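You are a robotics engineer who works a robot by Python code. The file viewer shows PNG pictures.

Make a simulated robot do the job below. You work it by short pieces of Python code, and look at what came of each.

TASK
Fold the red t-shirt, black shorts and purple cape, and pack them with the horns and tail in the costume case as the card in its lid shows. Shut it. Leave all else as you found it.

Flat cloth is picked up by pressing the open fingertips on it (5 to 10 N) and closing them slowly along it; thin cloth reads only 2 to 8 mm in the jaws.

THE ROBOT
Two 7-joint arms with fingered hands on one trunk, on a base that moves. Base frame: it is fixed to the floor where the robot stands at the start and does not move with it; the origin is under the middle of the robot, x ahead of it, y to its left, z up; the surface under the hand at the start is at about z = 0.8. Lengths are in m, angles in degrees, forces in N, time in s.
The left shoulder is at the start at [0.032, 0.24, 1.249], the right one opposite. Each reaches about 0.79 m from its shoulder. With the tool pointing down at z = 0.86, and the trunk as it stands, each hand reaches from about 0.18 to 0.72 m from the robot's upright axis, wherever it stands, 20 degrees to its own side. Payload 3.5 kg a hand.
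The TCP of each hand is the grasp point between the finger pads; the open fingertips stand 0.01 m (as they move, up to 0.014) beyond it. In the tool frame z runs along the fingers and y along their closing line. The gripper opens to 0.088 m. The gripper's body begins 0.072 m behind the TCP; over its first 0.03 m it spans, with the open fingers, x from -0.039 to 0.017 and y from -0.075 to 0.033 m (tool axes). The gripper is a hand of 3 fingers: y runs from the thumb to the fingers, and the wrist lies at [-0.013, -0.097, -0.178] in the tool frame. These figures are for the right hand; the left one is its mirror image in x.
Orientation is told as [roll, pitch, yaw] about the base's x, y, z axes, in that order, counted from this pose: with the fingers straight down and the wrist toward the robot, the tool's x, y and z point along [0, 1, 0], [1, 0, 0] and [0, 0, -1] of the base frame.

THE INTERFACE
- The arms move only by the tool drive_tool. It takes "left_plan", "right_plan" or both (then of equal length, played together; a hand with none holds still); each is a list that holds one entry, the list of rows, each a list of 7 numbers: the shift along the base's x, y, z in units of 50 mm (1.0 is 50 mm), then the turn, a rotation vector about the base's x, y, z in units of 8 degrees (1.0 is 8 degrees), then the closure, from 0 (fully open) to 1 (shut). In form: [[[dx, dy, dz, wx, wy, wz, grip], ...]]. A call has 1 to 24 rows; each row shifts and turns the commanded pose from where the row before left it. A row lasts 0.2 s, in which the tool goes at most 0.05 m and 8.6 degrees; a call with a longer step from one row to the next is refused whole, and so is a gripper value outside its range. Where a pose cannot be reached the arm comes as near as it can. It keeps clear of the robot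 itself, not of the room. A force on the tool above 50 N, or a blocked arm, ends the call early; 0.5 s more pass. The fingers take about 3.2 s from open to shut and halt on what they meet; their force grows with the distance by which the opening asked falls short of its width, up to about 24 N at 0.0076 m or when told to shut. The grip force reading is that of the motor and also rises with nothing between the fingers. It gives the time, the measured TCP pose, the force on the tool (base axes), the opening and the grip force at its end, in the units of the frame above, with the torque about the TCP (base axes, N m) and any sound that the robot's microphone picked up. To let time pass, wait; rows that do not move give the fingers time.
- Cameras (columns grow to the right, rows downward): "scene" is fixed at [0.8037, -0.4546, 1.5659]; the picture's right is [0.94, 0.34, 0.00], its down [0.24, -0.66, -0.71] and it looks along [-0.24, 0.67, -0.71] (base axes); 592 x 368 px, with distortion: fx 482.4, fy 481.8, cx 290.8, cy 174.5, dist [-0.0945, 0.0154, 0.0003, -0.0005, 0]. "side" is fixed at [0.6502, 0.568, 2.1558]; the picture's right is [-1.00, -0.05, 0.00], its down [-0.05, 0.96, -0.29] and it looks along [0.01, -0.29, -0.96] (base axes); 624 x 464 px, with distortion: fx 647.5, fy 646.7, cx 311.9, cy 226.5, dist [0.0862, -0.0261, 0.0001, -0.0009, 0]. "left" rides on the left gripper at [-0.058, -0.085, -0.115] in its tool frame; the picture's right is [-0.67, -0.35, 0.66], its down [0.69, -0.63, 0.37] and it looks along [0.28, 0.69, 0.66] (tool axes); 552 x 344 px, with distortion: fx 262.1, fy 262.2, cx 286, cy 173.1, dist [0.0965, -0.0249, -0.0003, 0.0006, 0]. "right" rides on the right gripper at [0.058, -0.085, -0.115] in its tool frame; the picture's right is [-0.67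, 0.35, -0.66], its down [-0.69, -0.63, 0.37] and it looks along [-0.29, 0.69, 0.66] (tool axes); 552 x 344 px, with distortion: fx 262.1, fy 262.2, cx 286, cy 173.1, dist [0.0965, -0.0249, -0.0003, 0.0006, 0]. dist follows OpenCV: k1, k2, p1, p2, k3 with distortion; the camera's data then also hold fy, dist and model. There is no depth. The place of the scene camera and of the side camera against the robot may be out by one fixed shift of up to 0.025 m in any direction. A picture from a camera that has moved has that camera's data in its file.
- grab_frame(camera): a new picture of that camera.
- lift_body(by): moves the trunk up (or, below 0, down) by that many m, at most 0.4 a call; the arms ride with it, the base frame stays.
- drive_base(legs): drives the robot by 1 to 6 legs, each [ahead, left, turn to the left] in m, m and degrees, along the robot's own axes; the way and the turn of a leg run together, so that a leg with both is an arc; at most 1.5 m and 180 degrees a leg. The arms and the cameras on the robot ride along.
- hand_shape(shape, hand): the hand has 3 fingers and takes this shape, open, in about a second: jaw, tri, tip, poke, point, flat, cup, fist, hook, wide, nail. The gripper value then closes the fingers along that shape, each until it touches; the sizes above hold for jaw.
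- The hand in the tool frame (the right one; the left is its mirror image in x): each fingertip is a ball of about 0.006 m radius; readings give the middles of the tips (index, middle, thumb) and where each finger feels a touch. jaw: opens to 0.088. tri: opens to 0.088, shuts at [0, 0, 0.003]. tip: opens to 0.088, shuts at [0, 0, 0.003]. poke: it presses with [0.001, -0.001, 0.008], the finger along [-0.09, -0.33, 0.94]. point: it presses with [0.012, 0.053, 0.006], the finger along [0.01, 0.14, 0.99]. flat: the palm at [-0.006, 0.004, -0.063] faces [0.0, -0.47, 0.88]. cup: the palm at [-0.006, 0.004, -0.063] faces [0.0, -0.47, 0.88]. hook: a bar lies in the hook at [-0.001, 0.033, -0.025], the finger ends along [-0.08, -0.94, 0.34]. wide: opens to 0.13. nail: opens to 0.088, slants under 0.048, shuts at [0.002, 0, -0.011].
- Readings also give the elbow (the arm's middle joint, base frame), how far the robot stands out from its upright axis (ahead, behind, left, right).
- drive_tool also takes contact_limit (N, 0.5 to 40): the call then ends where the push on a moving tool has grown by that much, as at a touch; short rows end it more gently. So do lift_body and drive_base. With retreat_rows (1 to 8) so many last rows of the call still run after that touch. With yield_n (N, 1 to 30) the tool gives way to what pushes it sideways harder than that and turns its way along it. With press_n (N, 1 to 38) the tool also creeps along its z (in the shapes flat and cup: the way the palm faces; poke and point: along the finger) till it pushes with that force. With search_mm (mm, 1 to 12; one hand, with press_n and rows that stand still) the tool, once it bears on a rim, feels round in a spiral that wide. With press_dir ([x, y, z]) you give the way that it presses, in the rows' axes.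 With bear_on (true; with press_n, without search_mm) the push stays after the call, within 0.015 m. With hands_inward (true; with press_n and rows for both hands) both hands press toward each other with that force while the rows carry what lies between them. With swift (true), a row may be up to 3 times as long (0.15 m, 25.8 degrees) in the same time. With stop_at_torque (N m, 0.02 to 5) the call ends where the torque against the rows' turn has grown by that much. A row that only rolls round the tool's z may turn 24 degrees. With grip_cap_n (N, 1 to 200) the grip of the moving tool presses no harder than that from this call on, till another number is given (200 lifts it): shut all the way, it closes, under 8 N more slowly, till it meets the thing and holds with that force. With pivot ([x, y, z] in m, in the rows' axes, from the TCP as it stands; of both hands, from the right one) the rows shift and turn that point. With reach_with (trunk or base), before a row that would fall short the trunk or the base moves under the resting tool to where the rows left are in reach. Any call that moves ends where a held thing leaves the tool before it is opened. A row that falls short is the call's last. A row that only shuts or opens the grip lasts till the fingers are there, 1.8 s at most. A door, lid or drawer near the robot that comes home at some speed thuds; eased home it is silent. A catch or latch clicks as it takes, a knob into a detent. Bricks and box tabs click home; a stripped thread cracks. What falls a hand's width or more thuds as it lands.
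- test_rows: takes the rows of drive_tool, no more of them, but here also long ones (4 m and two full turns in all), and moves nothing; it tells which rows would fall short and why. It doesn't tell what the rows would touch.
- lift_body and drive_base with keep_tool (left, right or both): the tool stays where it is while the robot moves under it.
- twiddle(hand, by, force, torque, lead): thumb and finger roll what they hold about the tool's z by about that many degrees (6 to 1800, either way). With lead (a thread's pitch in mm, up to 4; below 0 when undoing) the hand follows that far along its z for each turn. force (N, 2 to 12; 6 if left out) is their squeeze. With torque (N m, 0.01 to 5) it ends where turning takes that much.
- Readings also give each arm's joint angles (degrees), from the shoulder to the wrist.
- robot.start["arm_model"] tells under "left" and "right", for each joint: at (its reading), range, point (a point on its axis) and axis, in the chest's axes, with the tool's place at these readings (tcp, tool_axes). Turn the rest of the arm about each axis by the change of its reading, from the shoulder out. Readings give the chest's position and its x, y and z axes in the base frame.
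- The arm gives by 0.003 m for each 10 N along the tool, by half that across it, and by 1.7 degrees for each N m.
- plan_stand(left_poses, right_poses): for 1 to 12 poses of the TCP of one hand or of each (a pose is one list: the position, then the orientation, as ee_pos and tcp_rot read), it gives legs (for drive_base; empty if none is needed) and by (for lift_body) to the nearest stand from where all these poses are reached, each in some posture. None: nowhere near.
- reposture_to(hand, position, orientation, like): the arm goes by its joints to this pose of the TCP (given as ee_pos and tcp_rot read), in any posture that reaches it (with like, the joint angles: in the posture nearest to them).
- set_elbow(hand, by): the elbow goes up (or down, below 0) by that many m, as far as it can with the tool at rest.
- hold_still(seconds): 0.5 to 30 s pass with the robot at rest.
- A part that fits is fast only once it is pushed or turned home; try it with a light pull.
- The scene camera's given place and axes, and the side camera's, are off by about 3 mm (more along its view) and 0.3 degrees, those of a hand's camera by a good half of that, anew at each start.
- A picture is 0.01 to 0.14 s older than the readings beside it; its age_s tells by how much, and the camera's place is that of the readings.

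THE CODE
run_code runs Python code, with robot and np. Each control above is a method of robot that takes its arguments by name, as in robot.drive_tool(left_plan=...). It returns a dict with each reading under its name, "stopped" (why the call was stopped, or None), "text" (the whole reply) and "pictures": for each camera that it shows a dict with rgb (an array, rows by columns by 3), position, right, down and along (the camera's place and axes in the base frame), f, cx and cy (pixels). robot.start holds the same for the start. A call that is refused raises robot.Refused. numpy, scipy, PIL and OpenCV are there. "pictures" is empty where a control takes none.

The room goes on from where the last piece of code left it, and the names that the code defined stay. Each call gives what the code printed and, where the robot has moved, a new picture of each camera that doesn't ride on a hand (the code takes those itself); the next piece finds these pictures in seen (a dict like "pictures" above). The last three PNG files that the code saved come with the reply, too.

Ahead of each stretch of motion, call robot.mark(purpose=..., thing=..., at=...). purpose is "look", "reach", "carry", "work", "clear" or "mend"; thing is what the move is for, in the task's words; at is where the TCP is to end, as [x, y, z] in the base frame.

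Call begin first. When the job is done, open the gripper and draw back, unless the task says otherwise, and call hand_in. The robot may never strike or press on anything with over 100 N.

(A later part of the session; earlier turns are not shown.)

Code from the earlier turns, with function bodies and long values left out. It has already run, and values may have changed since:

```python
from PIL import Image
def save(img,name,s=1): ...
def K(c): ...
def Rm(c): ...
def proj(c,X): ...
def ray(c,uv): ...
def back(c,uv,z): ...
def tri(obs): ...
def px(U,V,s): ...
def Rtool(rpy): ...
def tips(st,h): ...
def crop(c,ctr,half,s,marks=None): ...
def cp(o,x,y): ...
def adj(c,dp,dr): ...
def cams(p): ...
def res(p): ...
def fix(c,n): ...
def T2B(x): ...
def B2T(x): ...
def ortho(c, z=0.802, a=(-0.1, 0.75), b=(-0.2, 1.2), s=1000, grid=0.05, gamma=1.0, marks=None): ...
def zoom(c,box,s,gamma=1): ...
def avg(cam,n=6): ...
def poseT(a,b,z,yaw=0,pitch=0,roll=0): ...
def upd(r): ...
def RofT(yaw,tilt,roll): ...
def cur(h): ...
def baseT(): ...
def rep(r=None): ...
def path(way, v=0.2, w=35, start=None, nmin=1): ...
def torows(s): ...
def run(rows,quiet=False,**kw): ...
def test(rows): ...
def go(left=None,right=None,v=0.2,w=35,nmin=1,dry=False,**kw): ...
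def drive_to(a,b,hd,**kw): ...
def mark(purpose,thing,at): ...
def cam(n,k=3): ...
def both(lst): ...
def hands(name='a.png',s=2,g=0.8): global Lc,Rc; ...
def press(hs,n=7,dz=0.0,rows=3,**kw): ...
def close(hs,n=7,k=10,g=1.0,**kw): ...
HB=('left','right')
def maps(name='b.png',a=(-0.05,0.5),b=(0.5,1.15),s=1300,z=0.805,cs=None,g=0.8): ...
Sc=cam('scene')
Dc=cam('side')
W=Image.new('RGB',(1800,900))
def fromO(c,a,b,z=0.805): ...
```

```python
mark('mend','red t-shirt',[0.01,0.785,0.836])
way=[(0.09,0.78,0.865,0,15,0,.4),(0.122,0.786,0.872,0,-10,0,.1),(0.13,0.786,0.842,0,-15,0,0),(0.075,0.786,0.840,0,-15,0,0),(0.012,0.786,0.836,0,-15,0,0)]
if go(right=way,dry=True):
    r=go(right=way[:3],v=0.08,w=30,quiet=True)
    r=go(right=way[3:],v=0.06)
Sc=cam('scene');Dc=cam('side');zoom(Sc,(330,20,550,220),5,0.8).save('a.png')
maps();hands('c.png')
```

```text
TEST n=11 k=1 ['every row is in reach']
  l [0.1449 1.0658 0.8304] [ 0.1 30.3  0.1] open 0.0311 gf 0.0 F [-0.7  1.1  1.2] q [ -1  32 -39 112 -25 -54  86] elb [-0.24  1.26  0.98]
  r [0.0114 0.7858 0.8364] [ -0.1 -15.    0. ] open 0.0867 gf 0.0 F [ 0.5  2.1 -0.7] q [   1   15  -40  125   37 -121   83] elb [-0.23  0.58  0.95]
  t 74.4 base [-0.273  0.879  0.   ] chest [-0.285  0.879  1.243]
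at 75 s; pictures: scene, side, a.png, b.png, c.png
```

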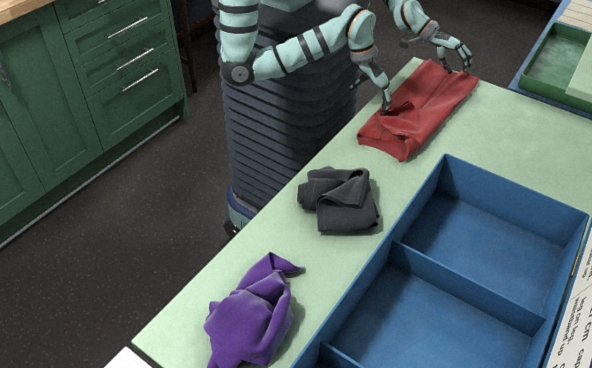

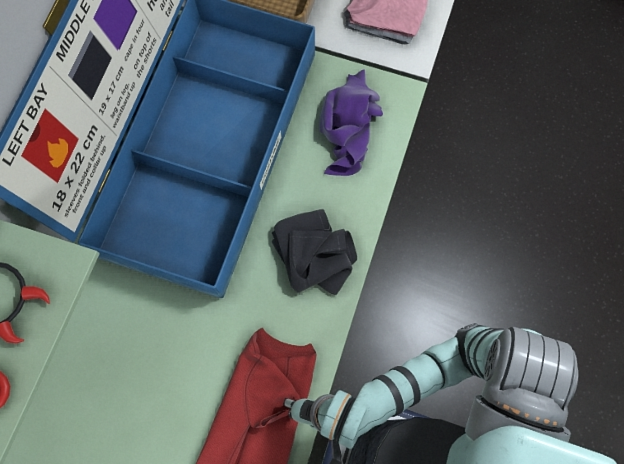

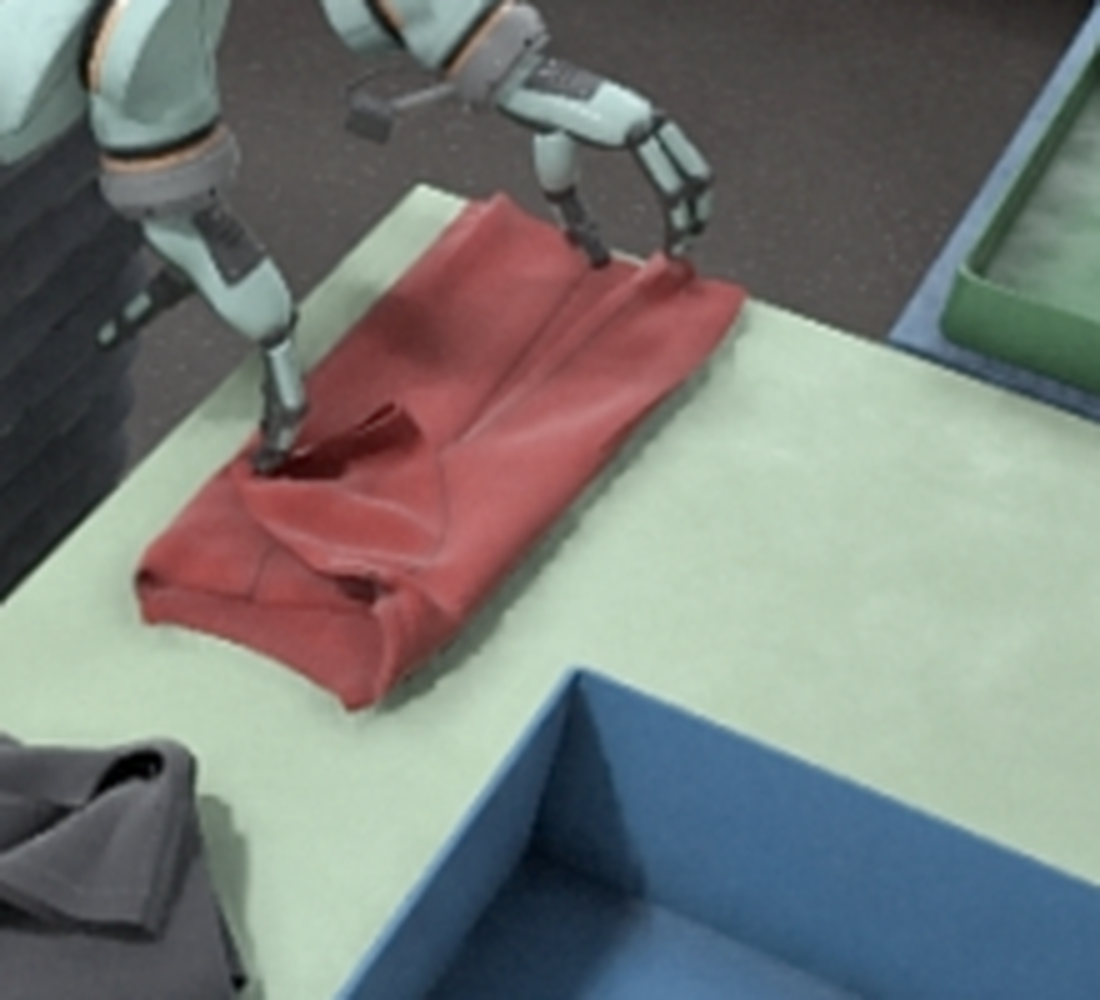

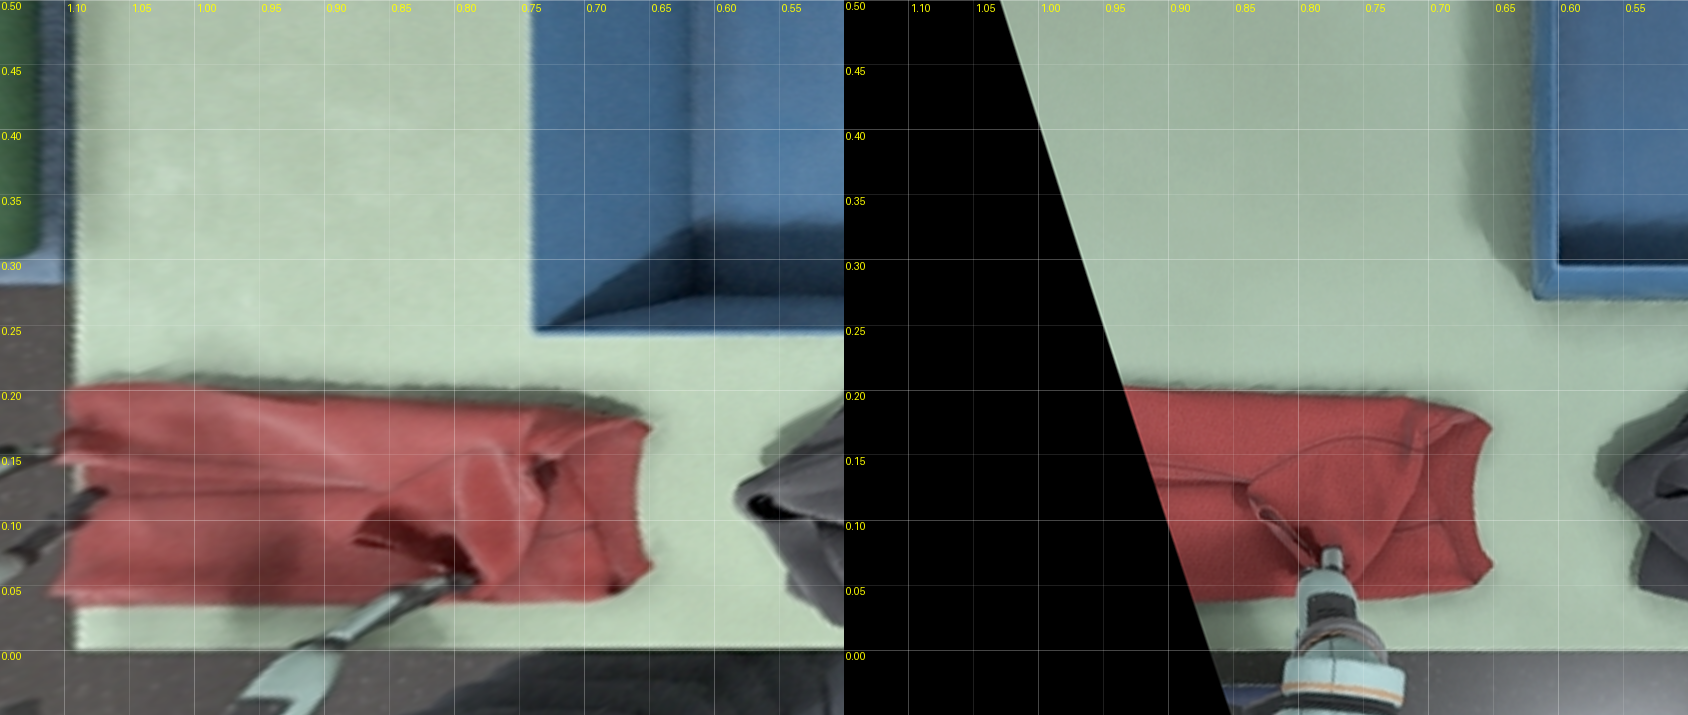

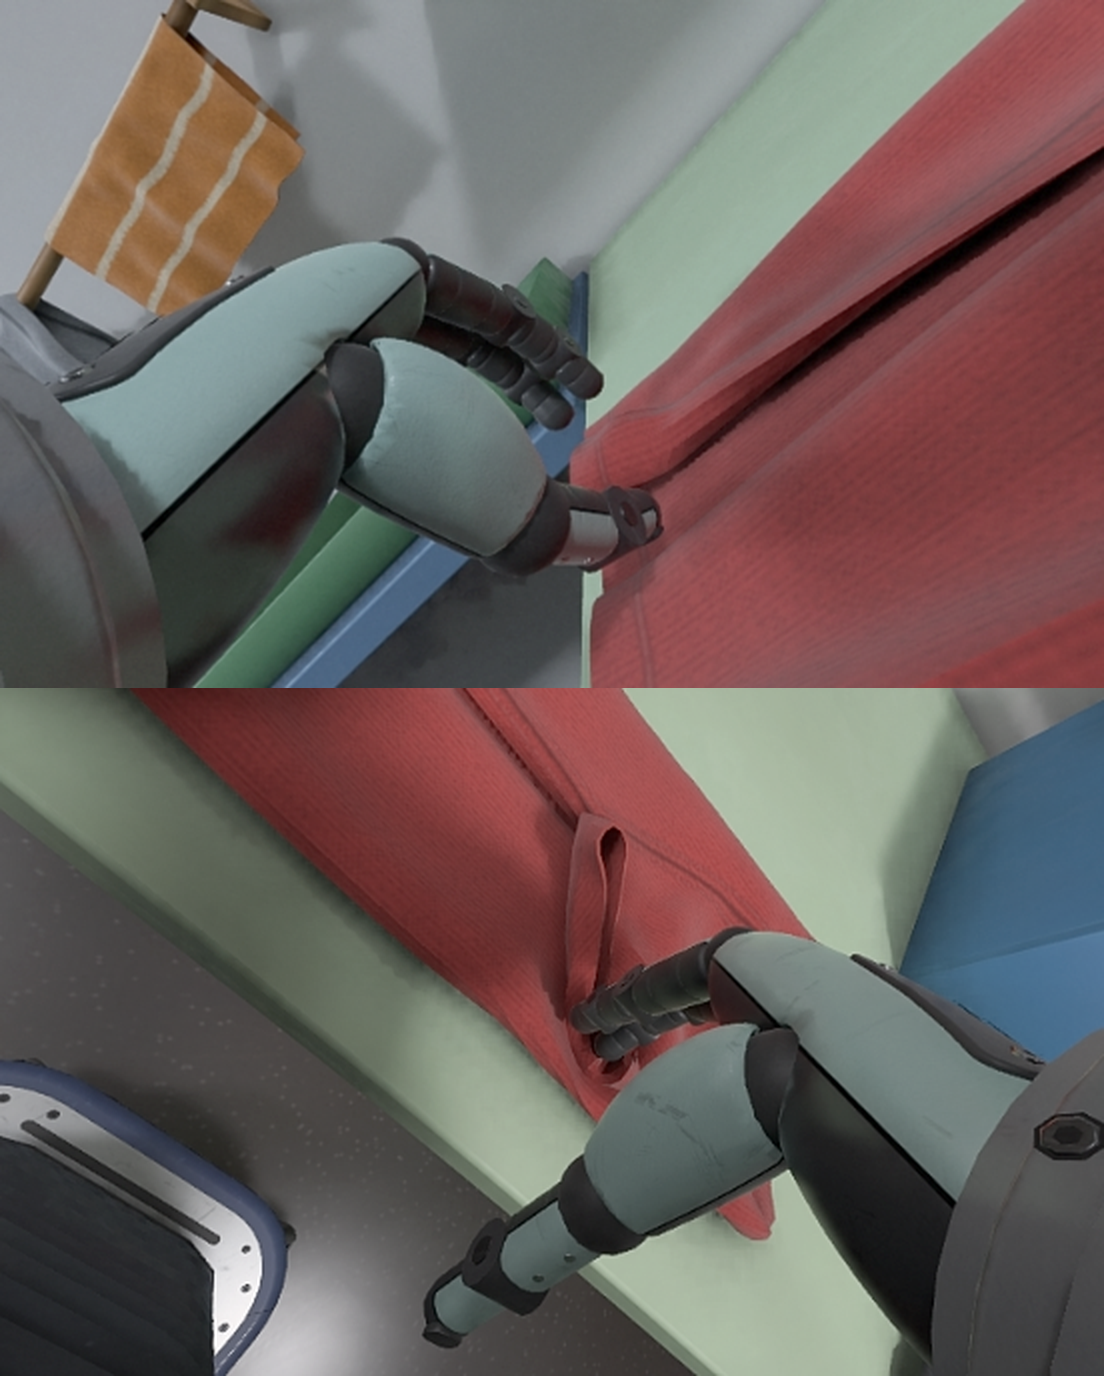

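```python
aN,aF=0.07,0.178
appL=[(0.15,1.07,0.875,-15,20,0,.5),(0.175,1.075,0.89,-60,5,0,.5),(aF,1.052,0.84,-90,0,0,.5)]
appR=[(0.0,0.79,0.875,5,-10,0,.1),(0.05,0.92,0.9,55,0,0,.4),(aN,1.052,0.84,90,0,0,.5)]
def arc(lst): return dict(left=[(aF,b,z,-90,-t,0,g) for b,z,t,g in lst],right=[(aN,b,z,90,t,0,g) for b,z,t,g in lst])
A=arc([(1.052,0.812,0,1),(1.02,0.9,8,1),(0.89,0.965,20,1),(0.77,0.92,30,1),(0.725,0.85,35,1)])
go(left=appL+A['left'],right=appR+A['right'],dry=True)
go(left=appL,right=appR,dry=True)
```

```text
TEST n=30 k=2 ["left hand would fall short: row 15 (row 15: the arm would meet the robot's body; short by 0.053 m and 3.0 degrees; the last pose is in reach with the trunk moved by -0.2 m; with reach_with the robot looks for a place from which the rows are in reach)"]
TEST n=16 k=1 ['every row is in reach']
at 75 s; pictures: scene, side
```

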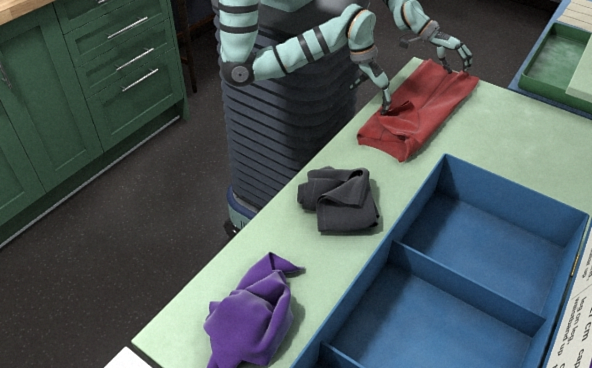

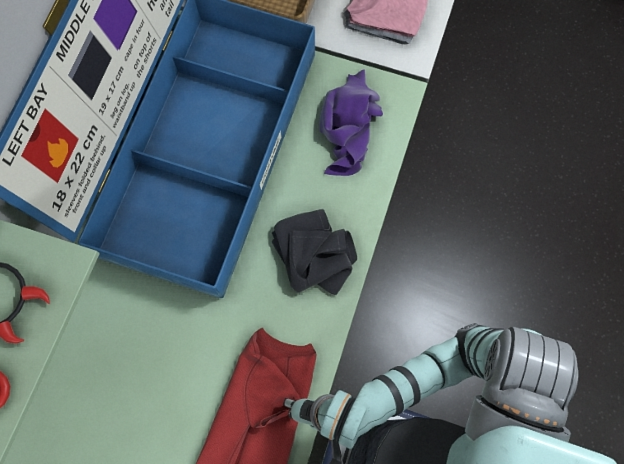

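```python
def arc(lst,kl=1,yl=-90): return dict(left=[(aF,b,z,yl,-t*kl,0,g) for b,z,t,g in lst],right=[(aN,b,z,90,t,0,g) for b,z,t,g in lst])
lst=[(1.052,0.812,0,1),(1.02,0.9,8,1),(0.89,0.965,20,1),(0.77,0.92,30,1),(0.72,0.85,35,1)]
for kl in (0.7,0.4,0):
    A=arc(lst,kl); print(kl); go(left=appL+A['left'],right=appR+A['right'],dry=True)
A=arc(lst,1);go(left=appL+A['left'],dry=True)
```

```text
0.7
TEST n=30 k=2 ['left hand would fall short: row 15 (row 15: the arm is stretched; short by 0.02 m and 1.0 degrees; the last pose is in reach with the trunk moved by -0.15 m; with reach_with the robot looks for a place from which the rows are in reach)']
0.4
TEST n=30 k=2 ['every row is in reach']
0
TEST n=30 k=2 ['every row is in reach']
TEST n=29 k=2 ["left hand would fall short: row 14, 15 (row 14: the arm would meet the robot's body; short by 0.034 m and 2.0 degrees; the last pose is in reach with the trunk moved by -0.2 m; with reach_with the robot looks for a place from which the rows are in reach)"]
at 75 s; pictures: scene, side
```

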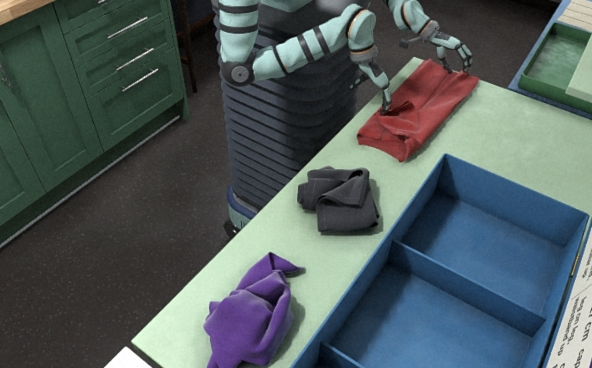

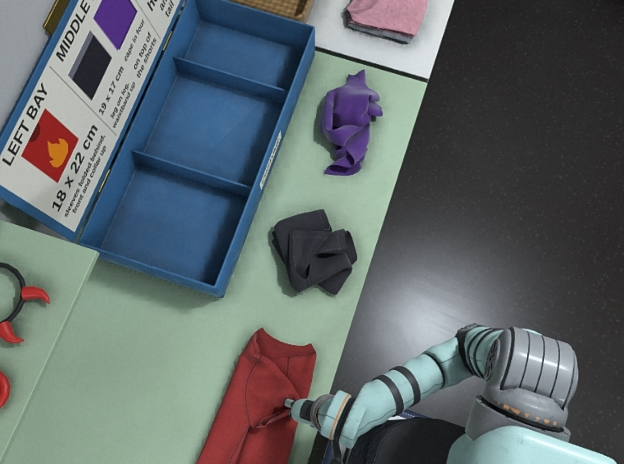

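```python
mark('reach','red t-shirt',[aN,1.052,0.815])
appL=[(0.148,1.068,0.845,-3,28,0,.6),(0.152,1.07,0.88,-20,20,0,.5),(0.175,1.068,0.885,-65,5,0,.5),(aF,1.052,0.838,-90,0,0,.5)]
appR=[(-0.004,0.79,0.845,0,-15,0,0),(0.0,0.82,0.89,15,-8,0,.1),(0.05,0.96,0.89,65,0,0,.4),(aN,1.052,0.838,90,0,0,.5)]
r=go(left=appL,right=appR,v=[0.05,0.15,0.2,0.2],w=38)
Sc=cam('scene');Dc=cam('side');zoom(Sc,(330,0,550,200),5,0.8).save('a.png')
hands('c.png');maps(cs=(Sc,Dc,Lc,Rc))
```

```text
l [0.1776 1.0523 0.8381] [-90.    0.2   0.2] open 0.0418 gf 0.0 F [-0.8 -1.2  0.9] q [ 59  54 -83  83 130 -47 -60] elb [-0.01  1.3   1.16]
  r [0.0701 1.0526 0.8374] [90. -0.  0.] open 0.0443 gf 0.1 F [ 0.3 -0.1 -1. ] q [ 46   1 -61  76  70 -68  -4] elb [-0.03  0.69  1.03]
  t 78.5 base [-0.273  0.879  0.   ] chest [-0.283  0.88   1.242]
at 78 s; pictures: scene, side, a.png, c.png, b.png
```

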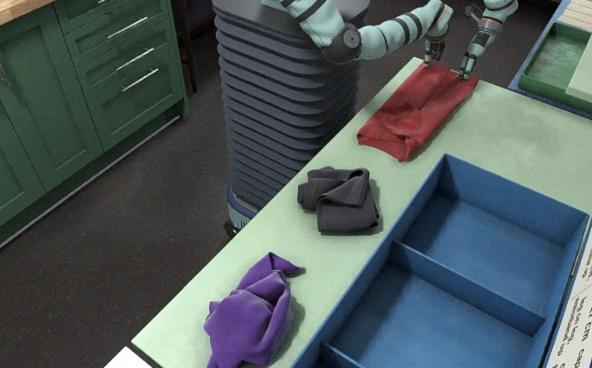

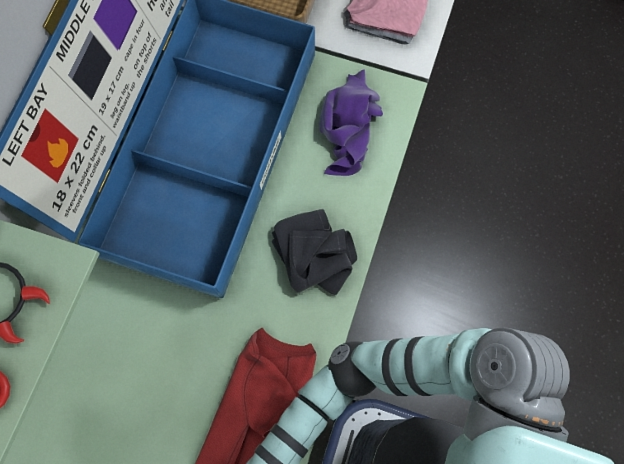

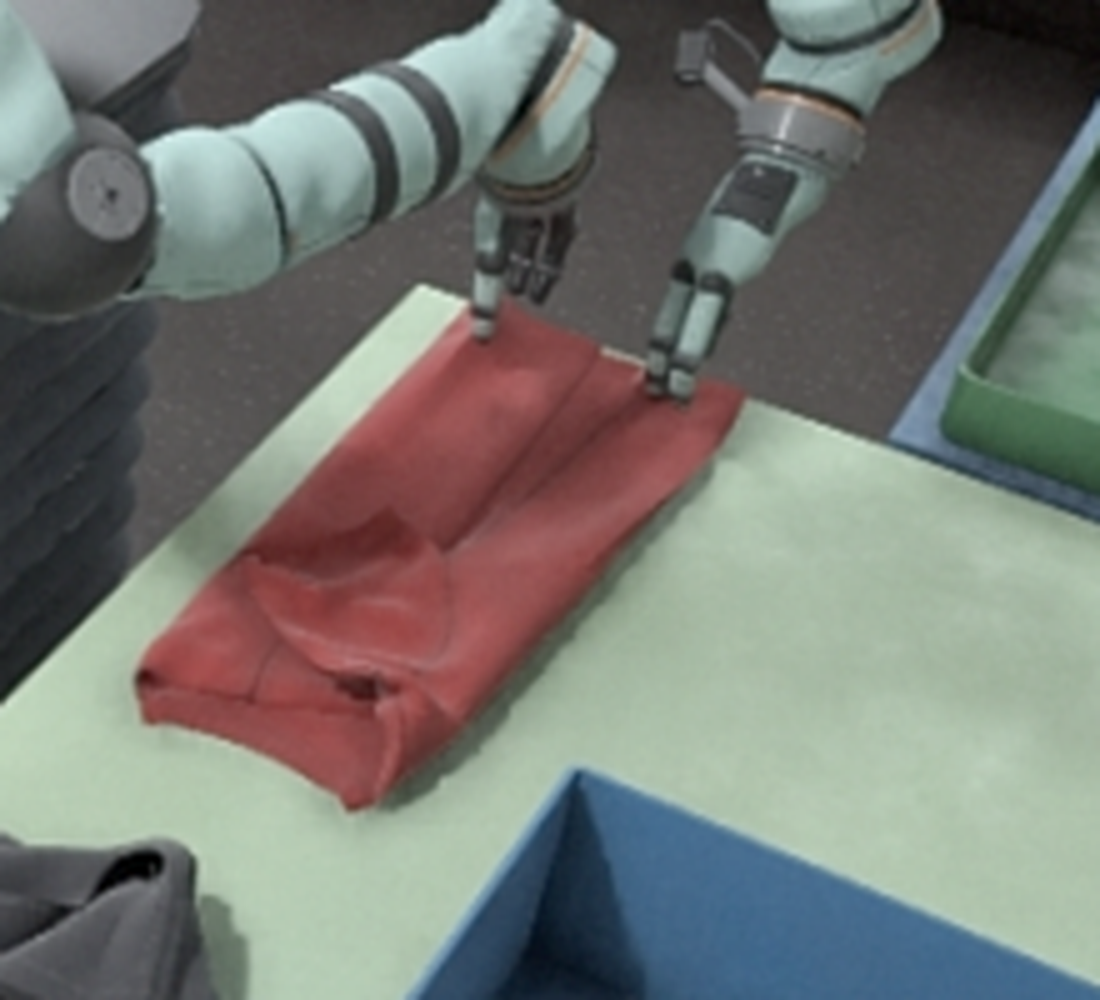

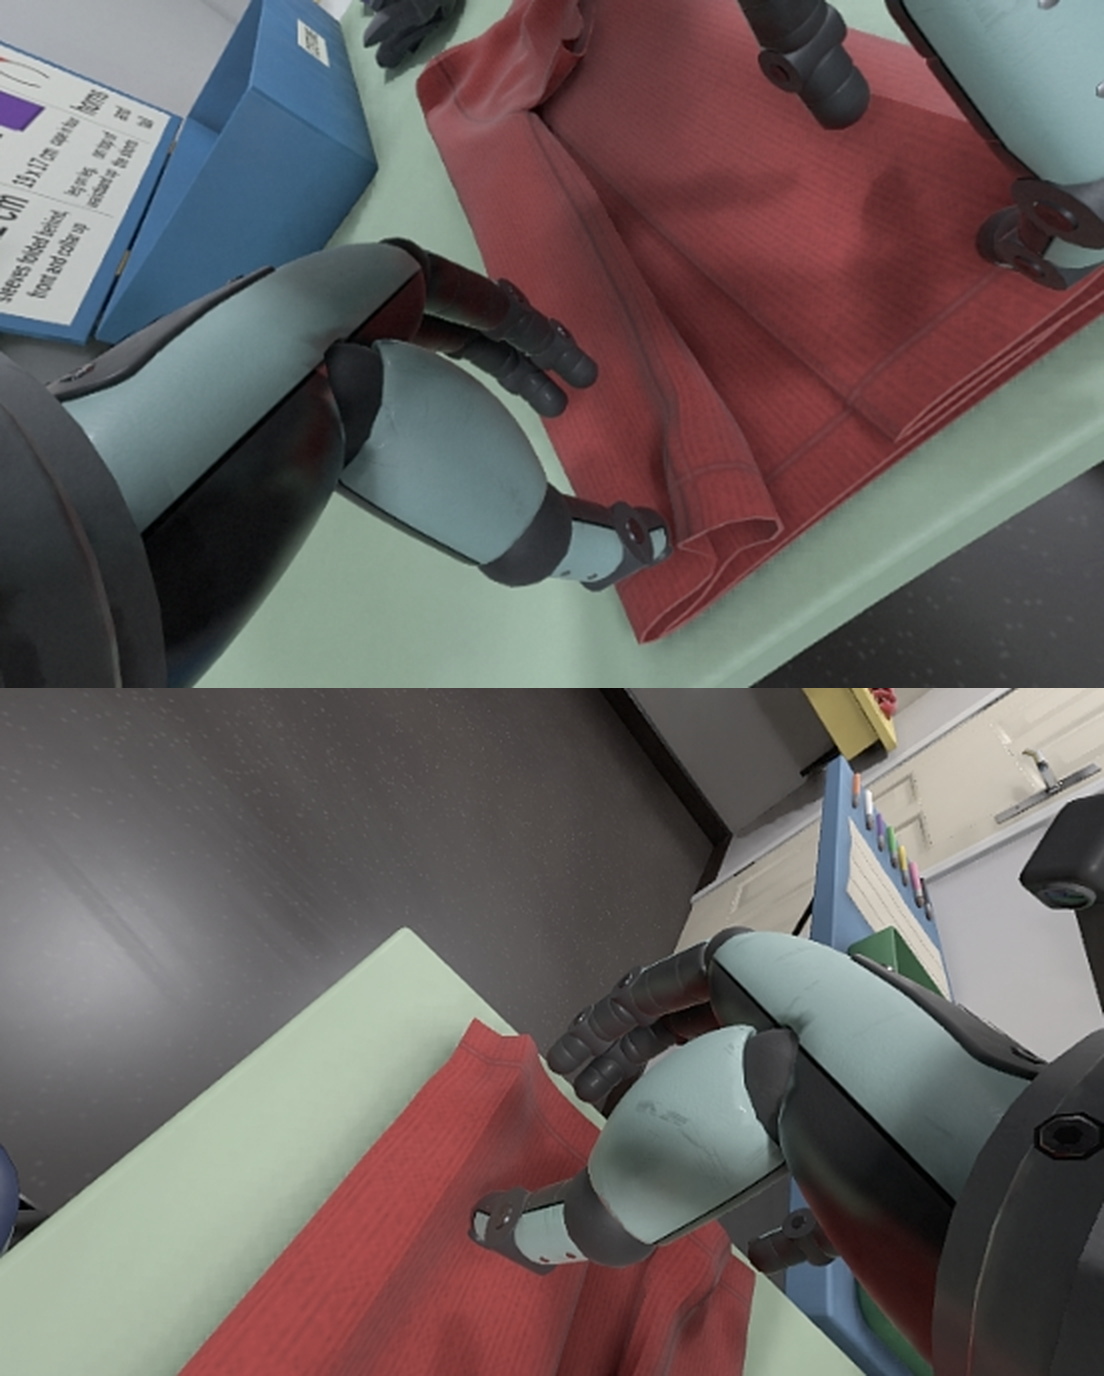

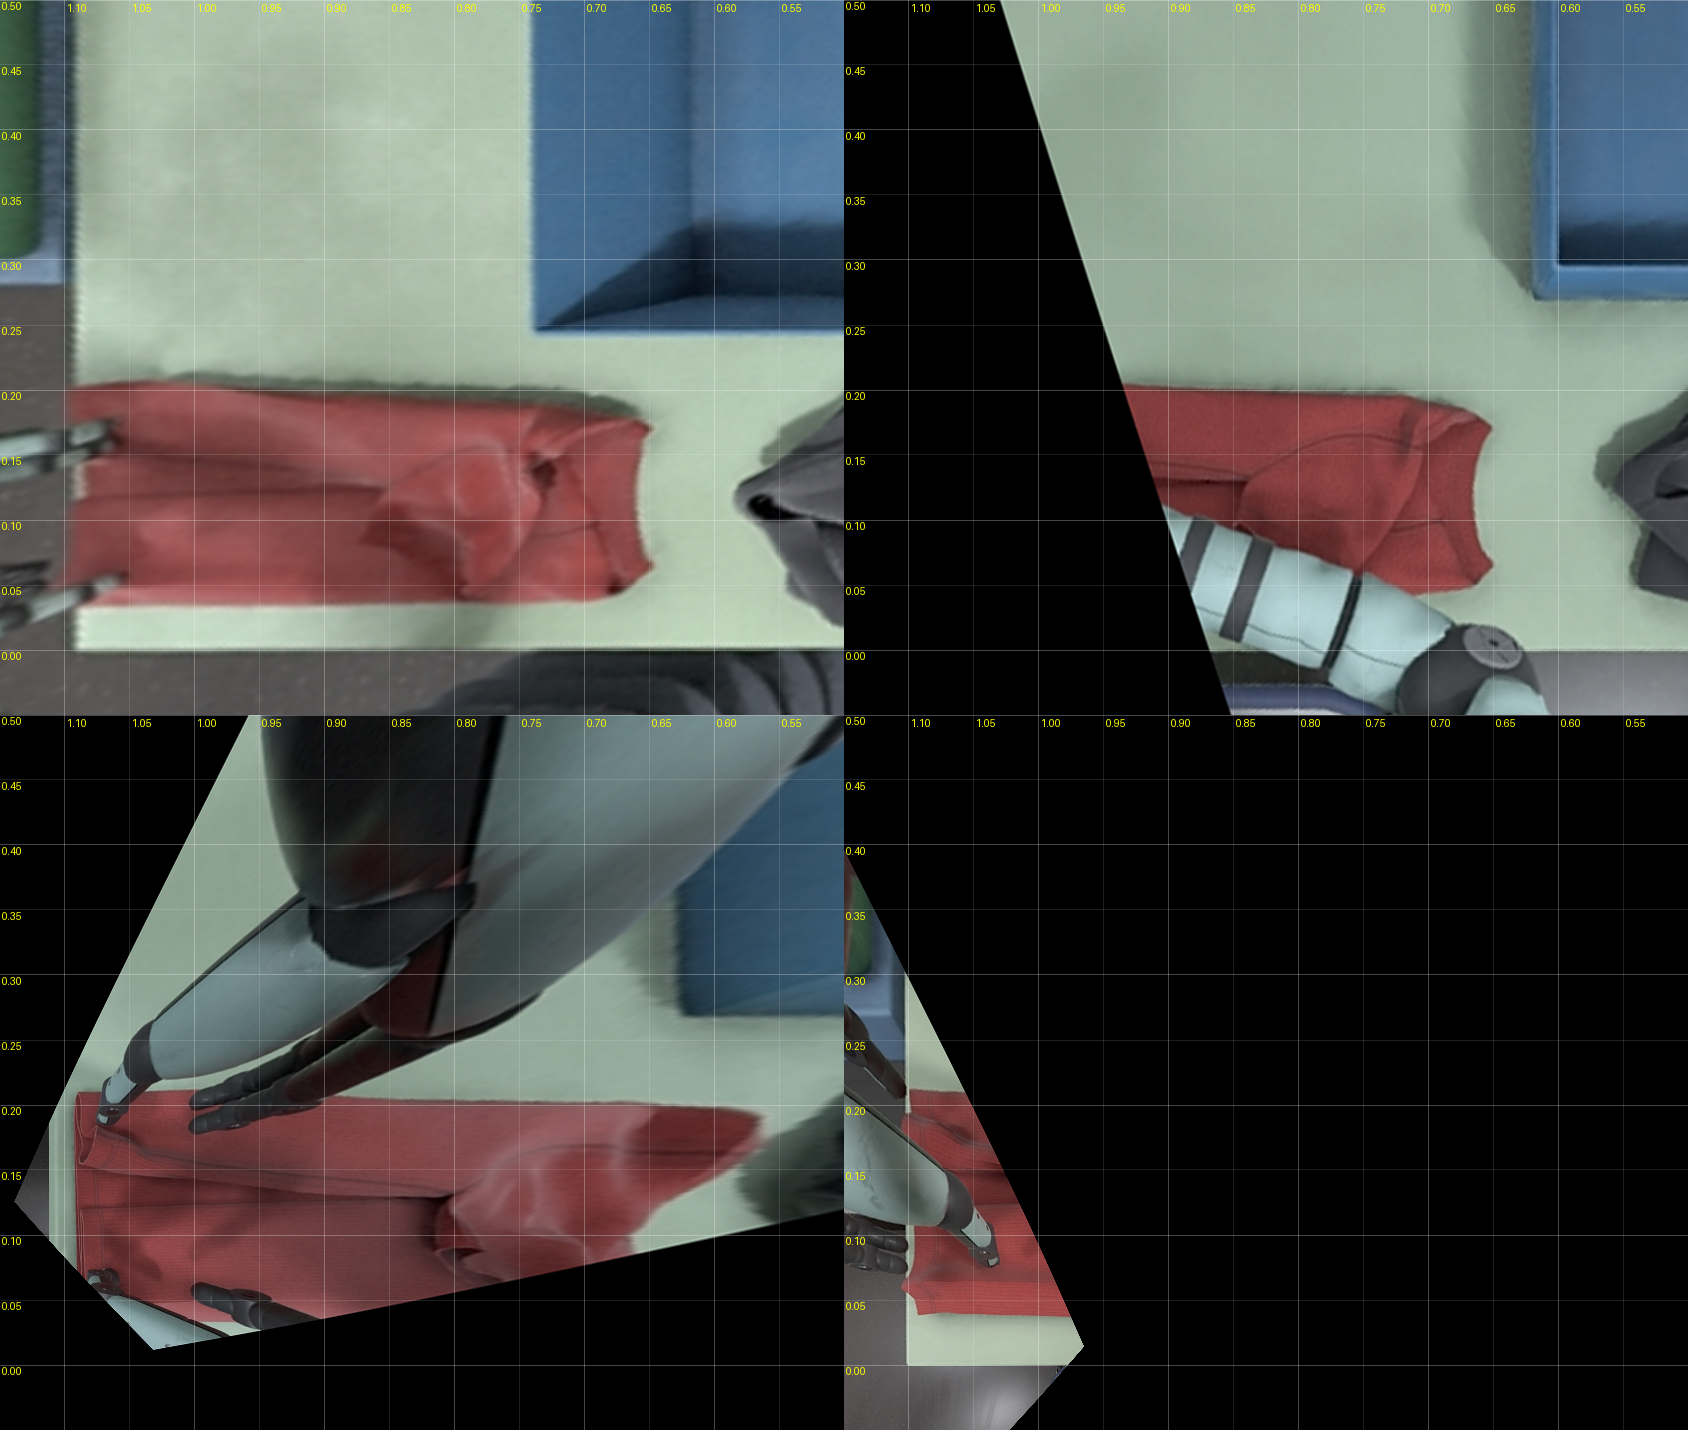

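```python
r=go(left=[(0.18,1.053,0.824,-90,0,0,.5)],right=[(0.068,1.053,0.824,90,0,0,.5)],v=0.06,quiet=True)
r=press(HB,7,0.006,quiet=True)
r=close(HB,7,10)
Sc=cam('scene');Dc=cam('side');zoom(Sc,(330,0,550,200),5,0.8).save('a.png')
hands('c.png');maps(cs=(Sc,Dc))
```

```text
l [0.1798 1.0521 0.8121] [-90.1  -0.1  -0.1] open 0.0081 gf 23.8 F [-1.6  0.4  5.5] q [ 57  50 -82  77 130 -48 -63] elb [-0.01  1.29  1.14]
  r [0.0669 1.0531 0.8127] [90.   0.3  0.1] open 0.0076 gf 24.0 F [-1.5  1.1  8.1] q [ 44   0 -62  72  68 -64  -8] elb [-0.04  0.69  1.02]
  t 87.4 base [-0.273  0.879  0.   ] chest [-0.284  0.88   1.242]
at 88 s; pictures: scene, side, a.png, c.png, b.png
```

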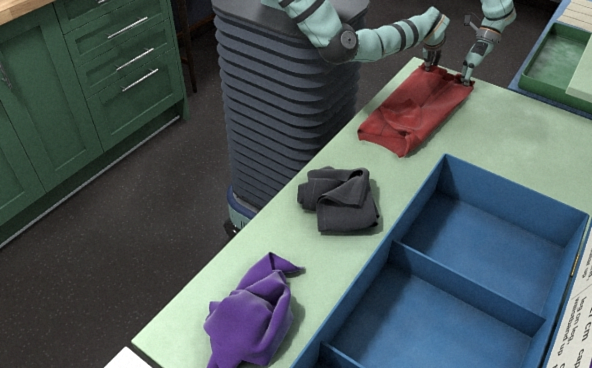

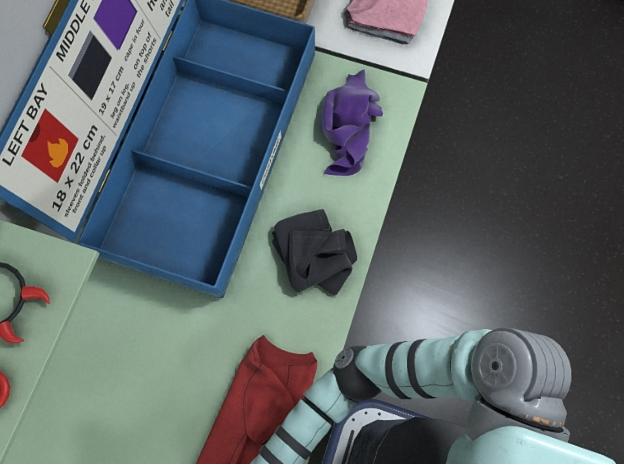

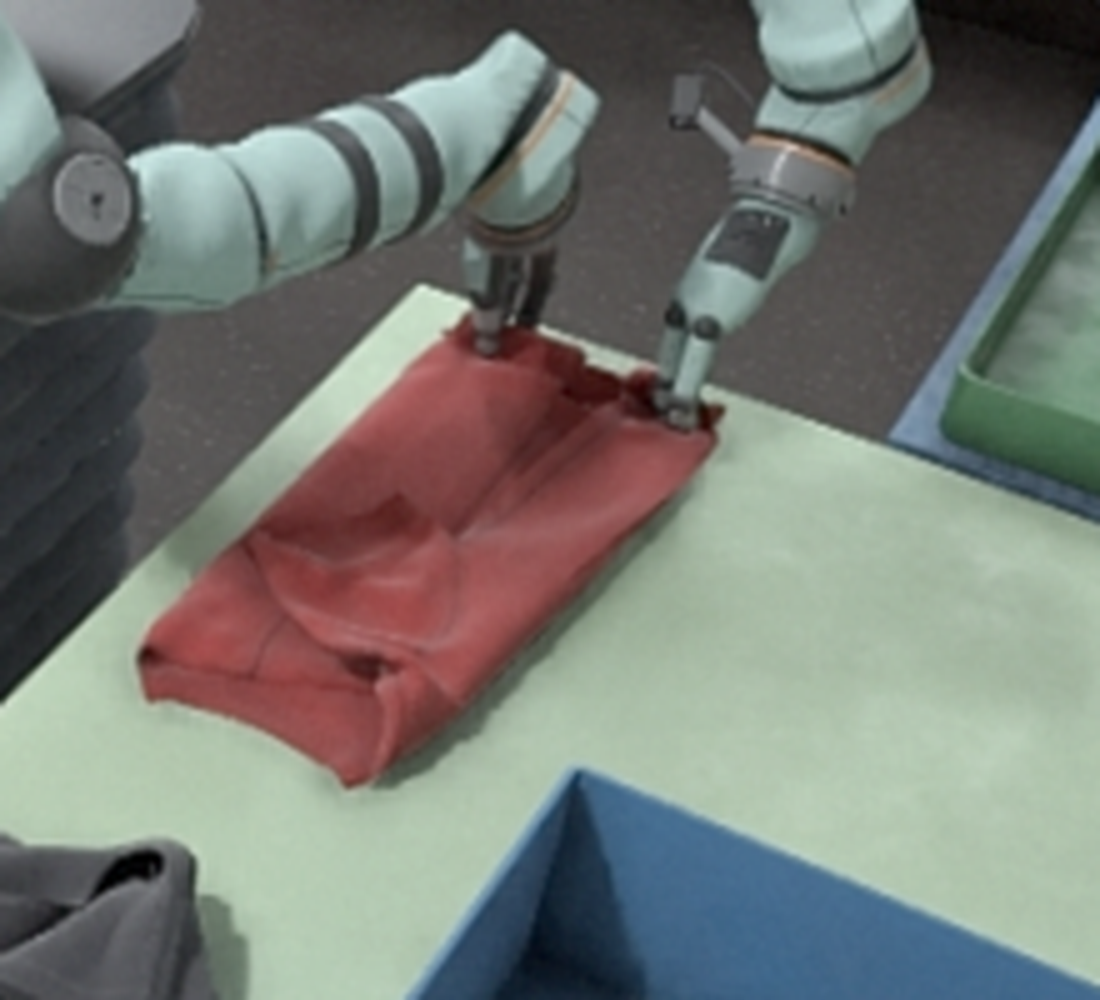

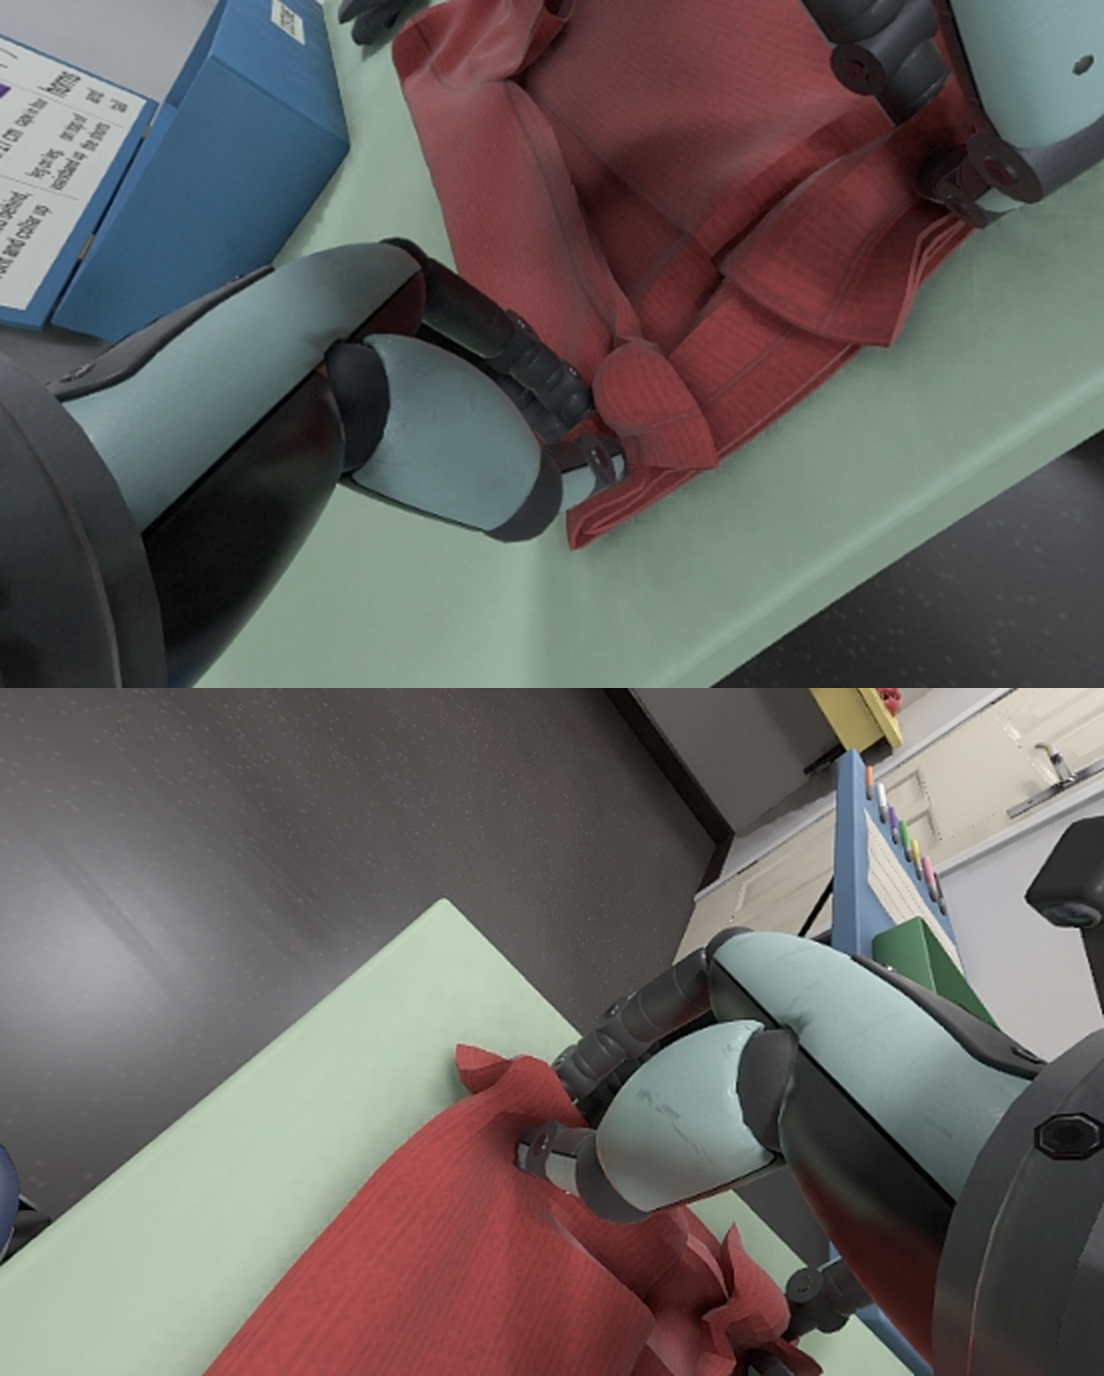

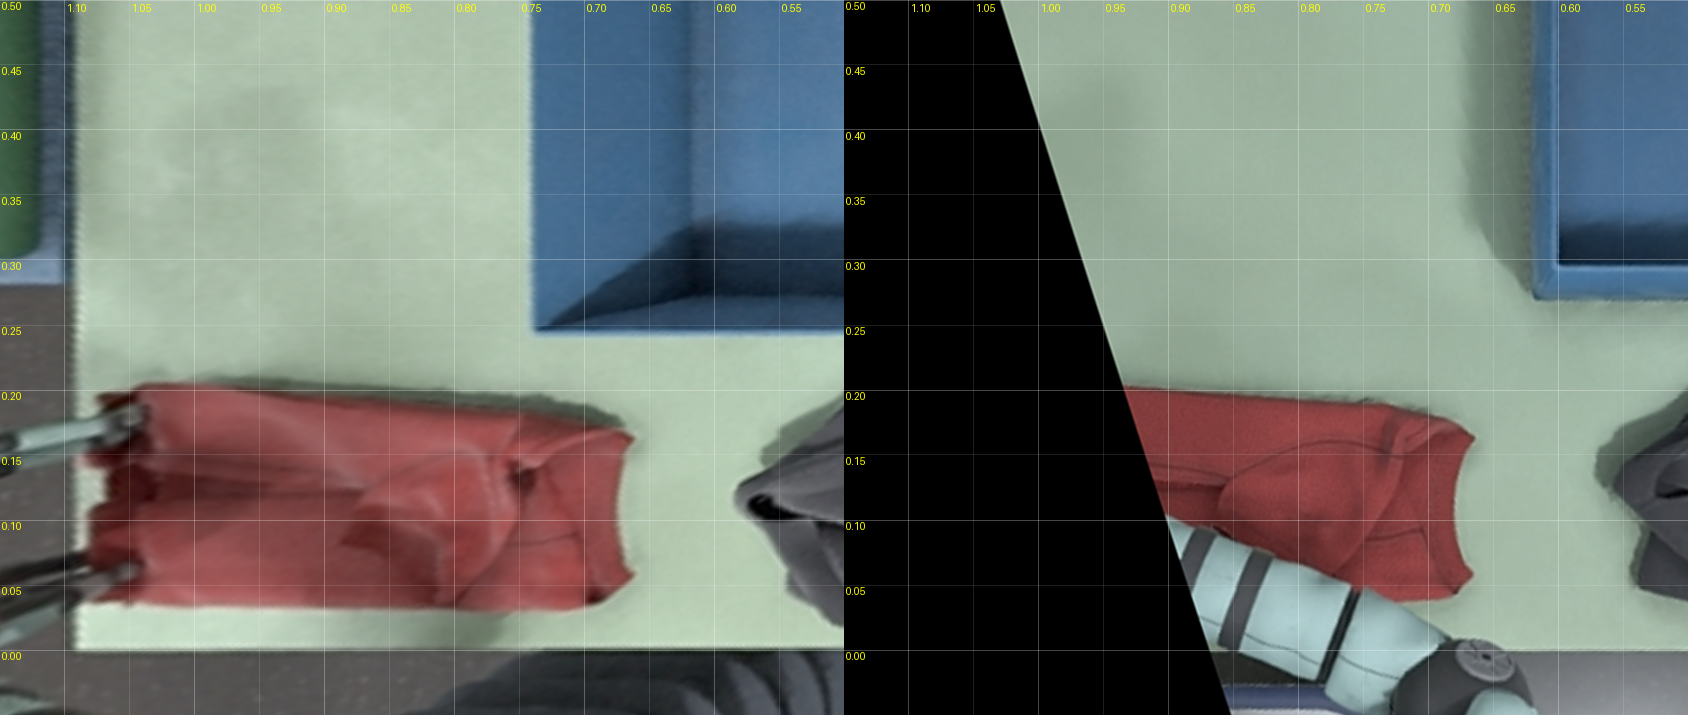

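```python
mark('work','red t-shirt',[0.06,0.752,0.848])
def arc2(lst): return dict(left=[(0.18+da,b,z,-90,-t*0.4,0,g) for da,b,z,t,g in lst],right=[(0.068+da,b,z,90,t,0,g) for da,b,z,t,g in lst])
r=go(**arc2([(0,1.038,0.86,3,1),(-0.002,0.985,0.925,10,1),(-0.004,0.9,0.952,18,1),(-0.007,0.82,0.93,27,1),(-0.009,0.78,0.89,32,1)]),v=0.12)
Sc=cam('scene');Dc=cam('side');zoom(Sc,(330,0,550,200),5,0.8).save('a.png')
hands('c.png');maps(cs=(Sc,Dc))
```

```text
l [0.1712 0.7802 0.8866] [-90.1 -12.9   0.2] open 0.007 gf 24.0 F [-1.4  1.7  0.7] q [ 85  13 -96  66 115 -50 -12] elb [0.07 1.07 1.2 ]
  r [0.0606 0.779  0.8867] [90.  31.8  0.2] open 0.0057 gf 24.4 F [-0.4  0.7 -0.6] q [ 12  42 -30 105 123 -66 -58] elb [-0.17  0.45  1.02]
  t 92.8 base [-0.273  0.879  0.   ] chest [-0.283  0.878  1.243]
at 93 s; pictures: scene, side, a.png, c.png, b.png
```

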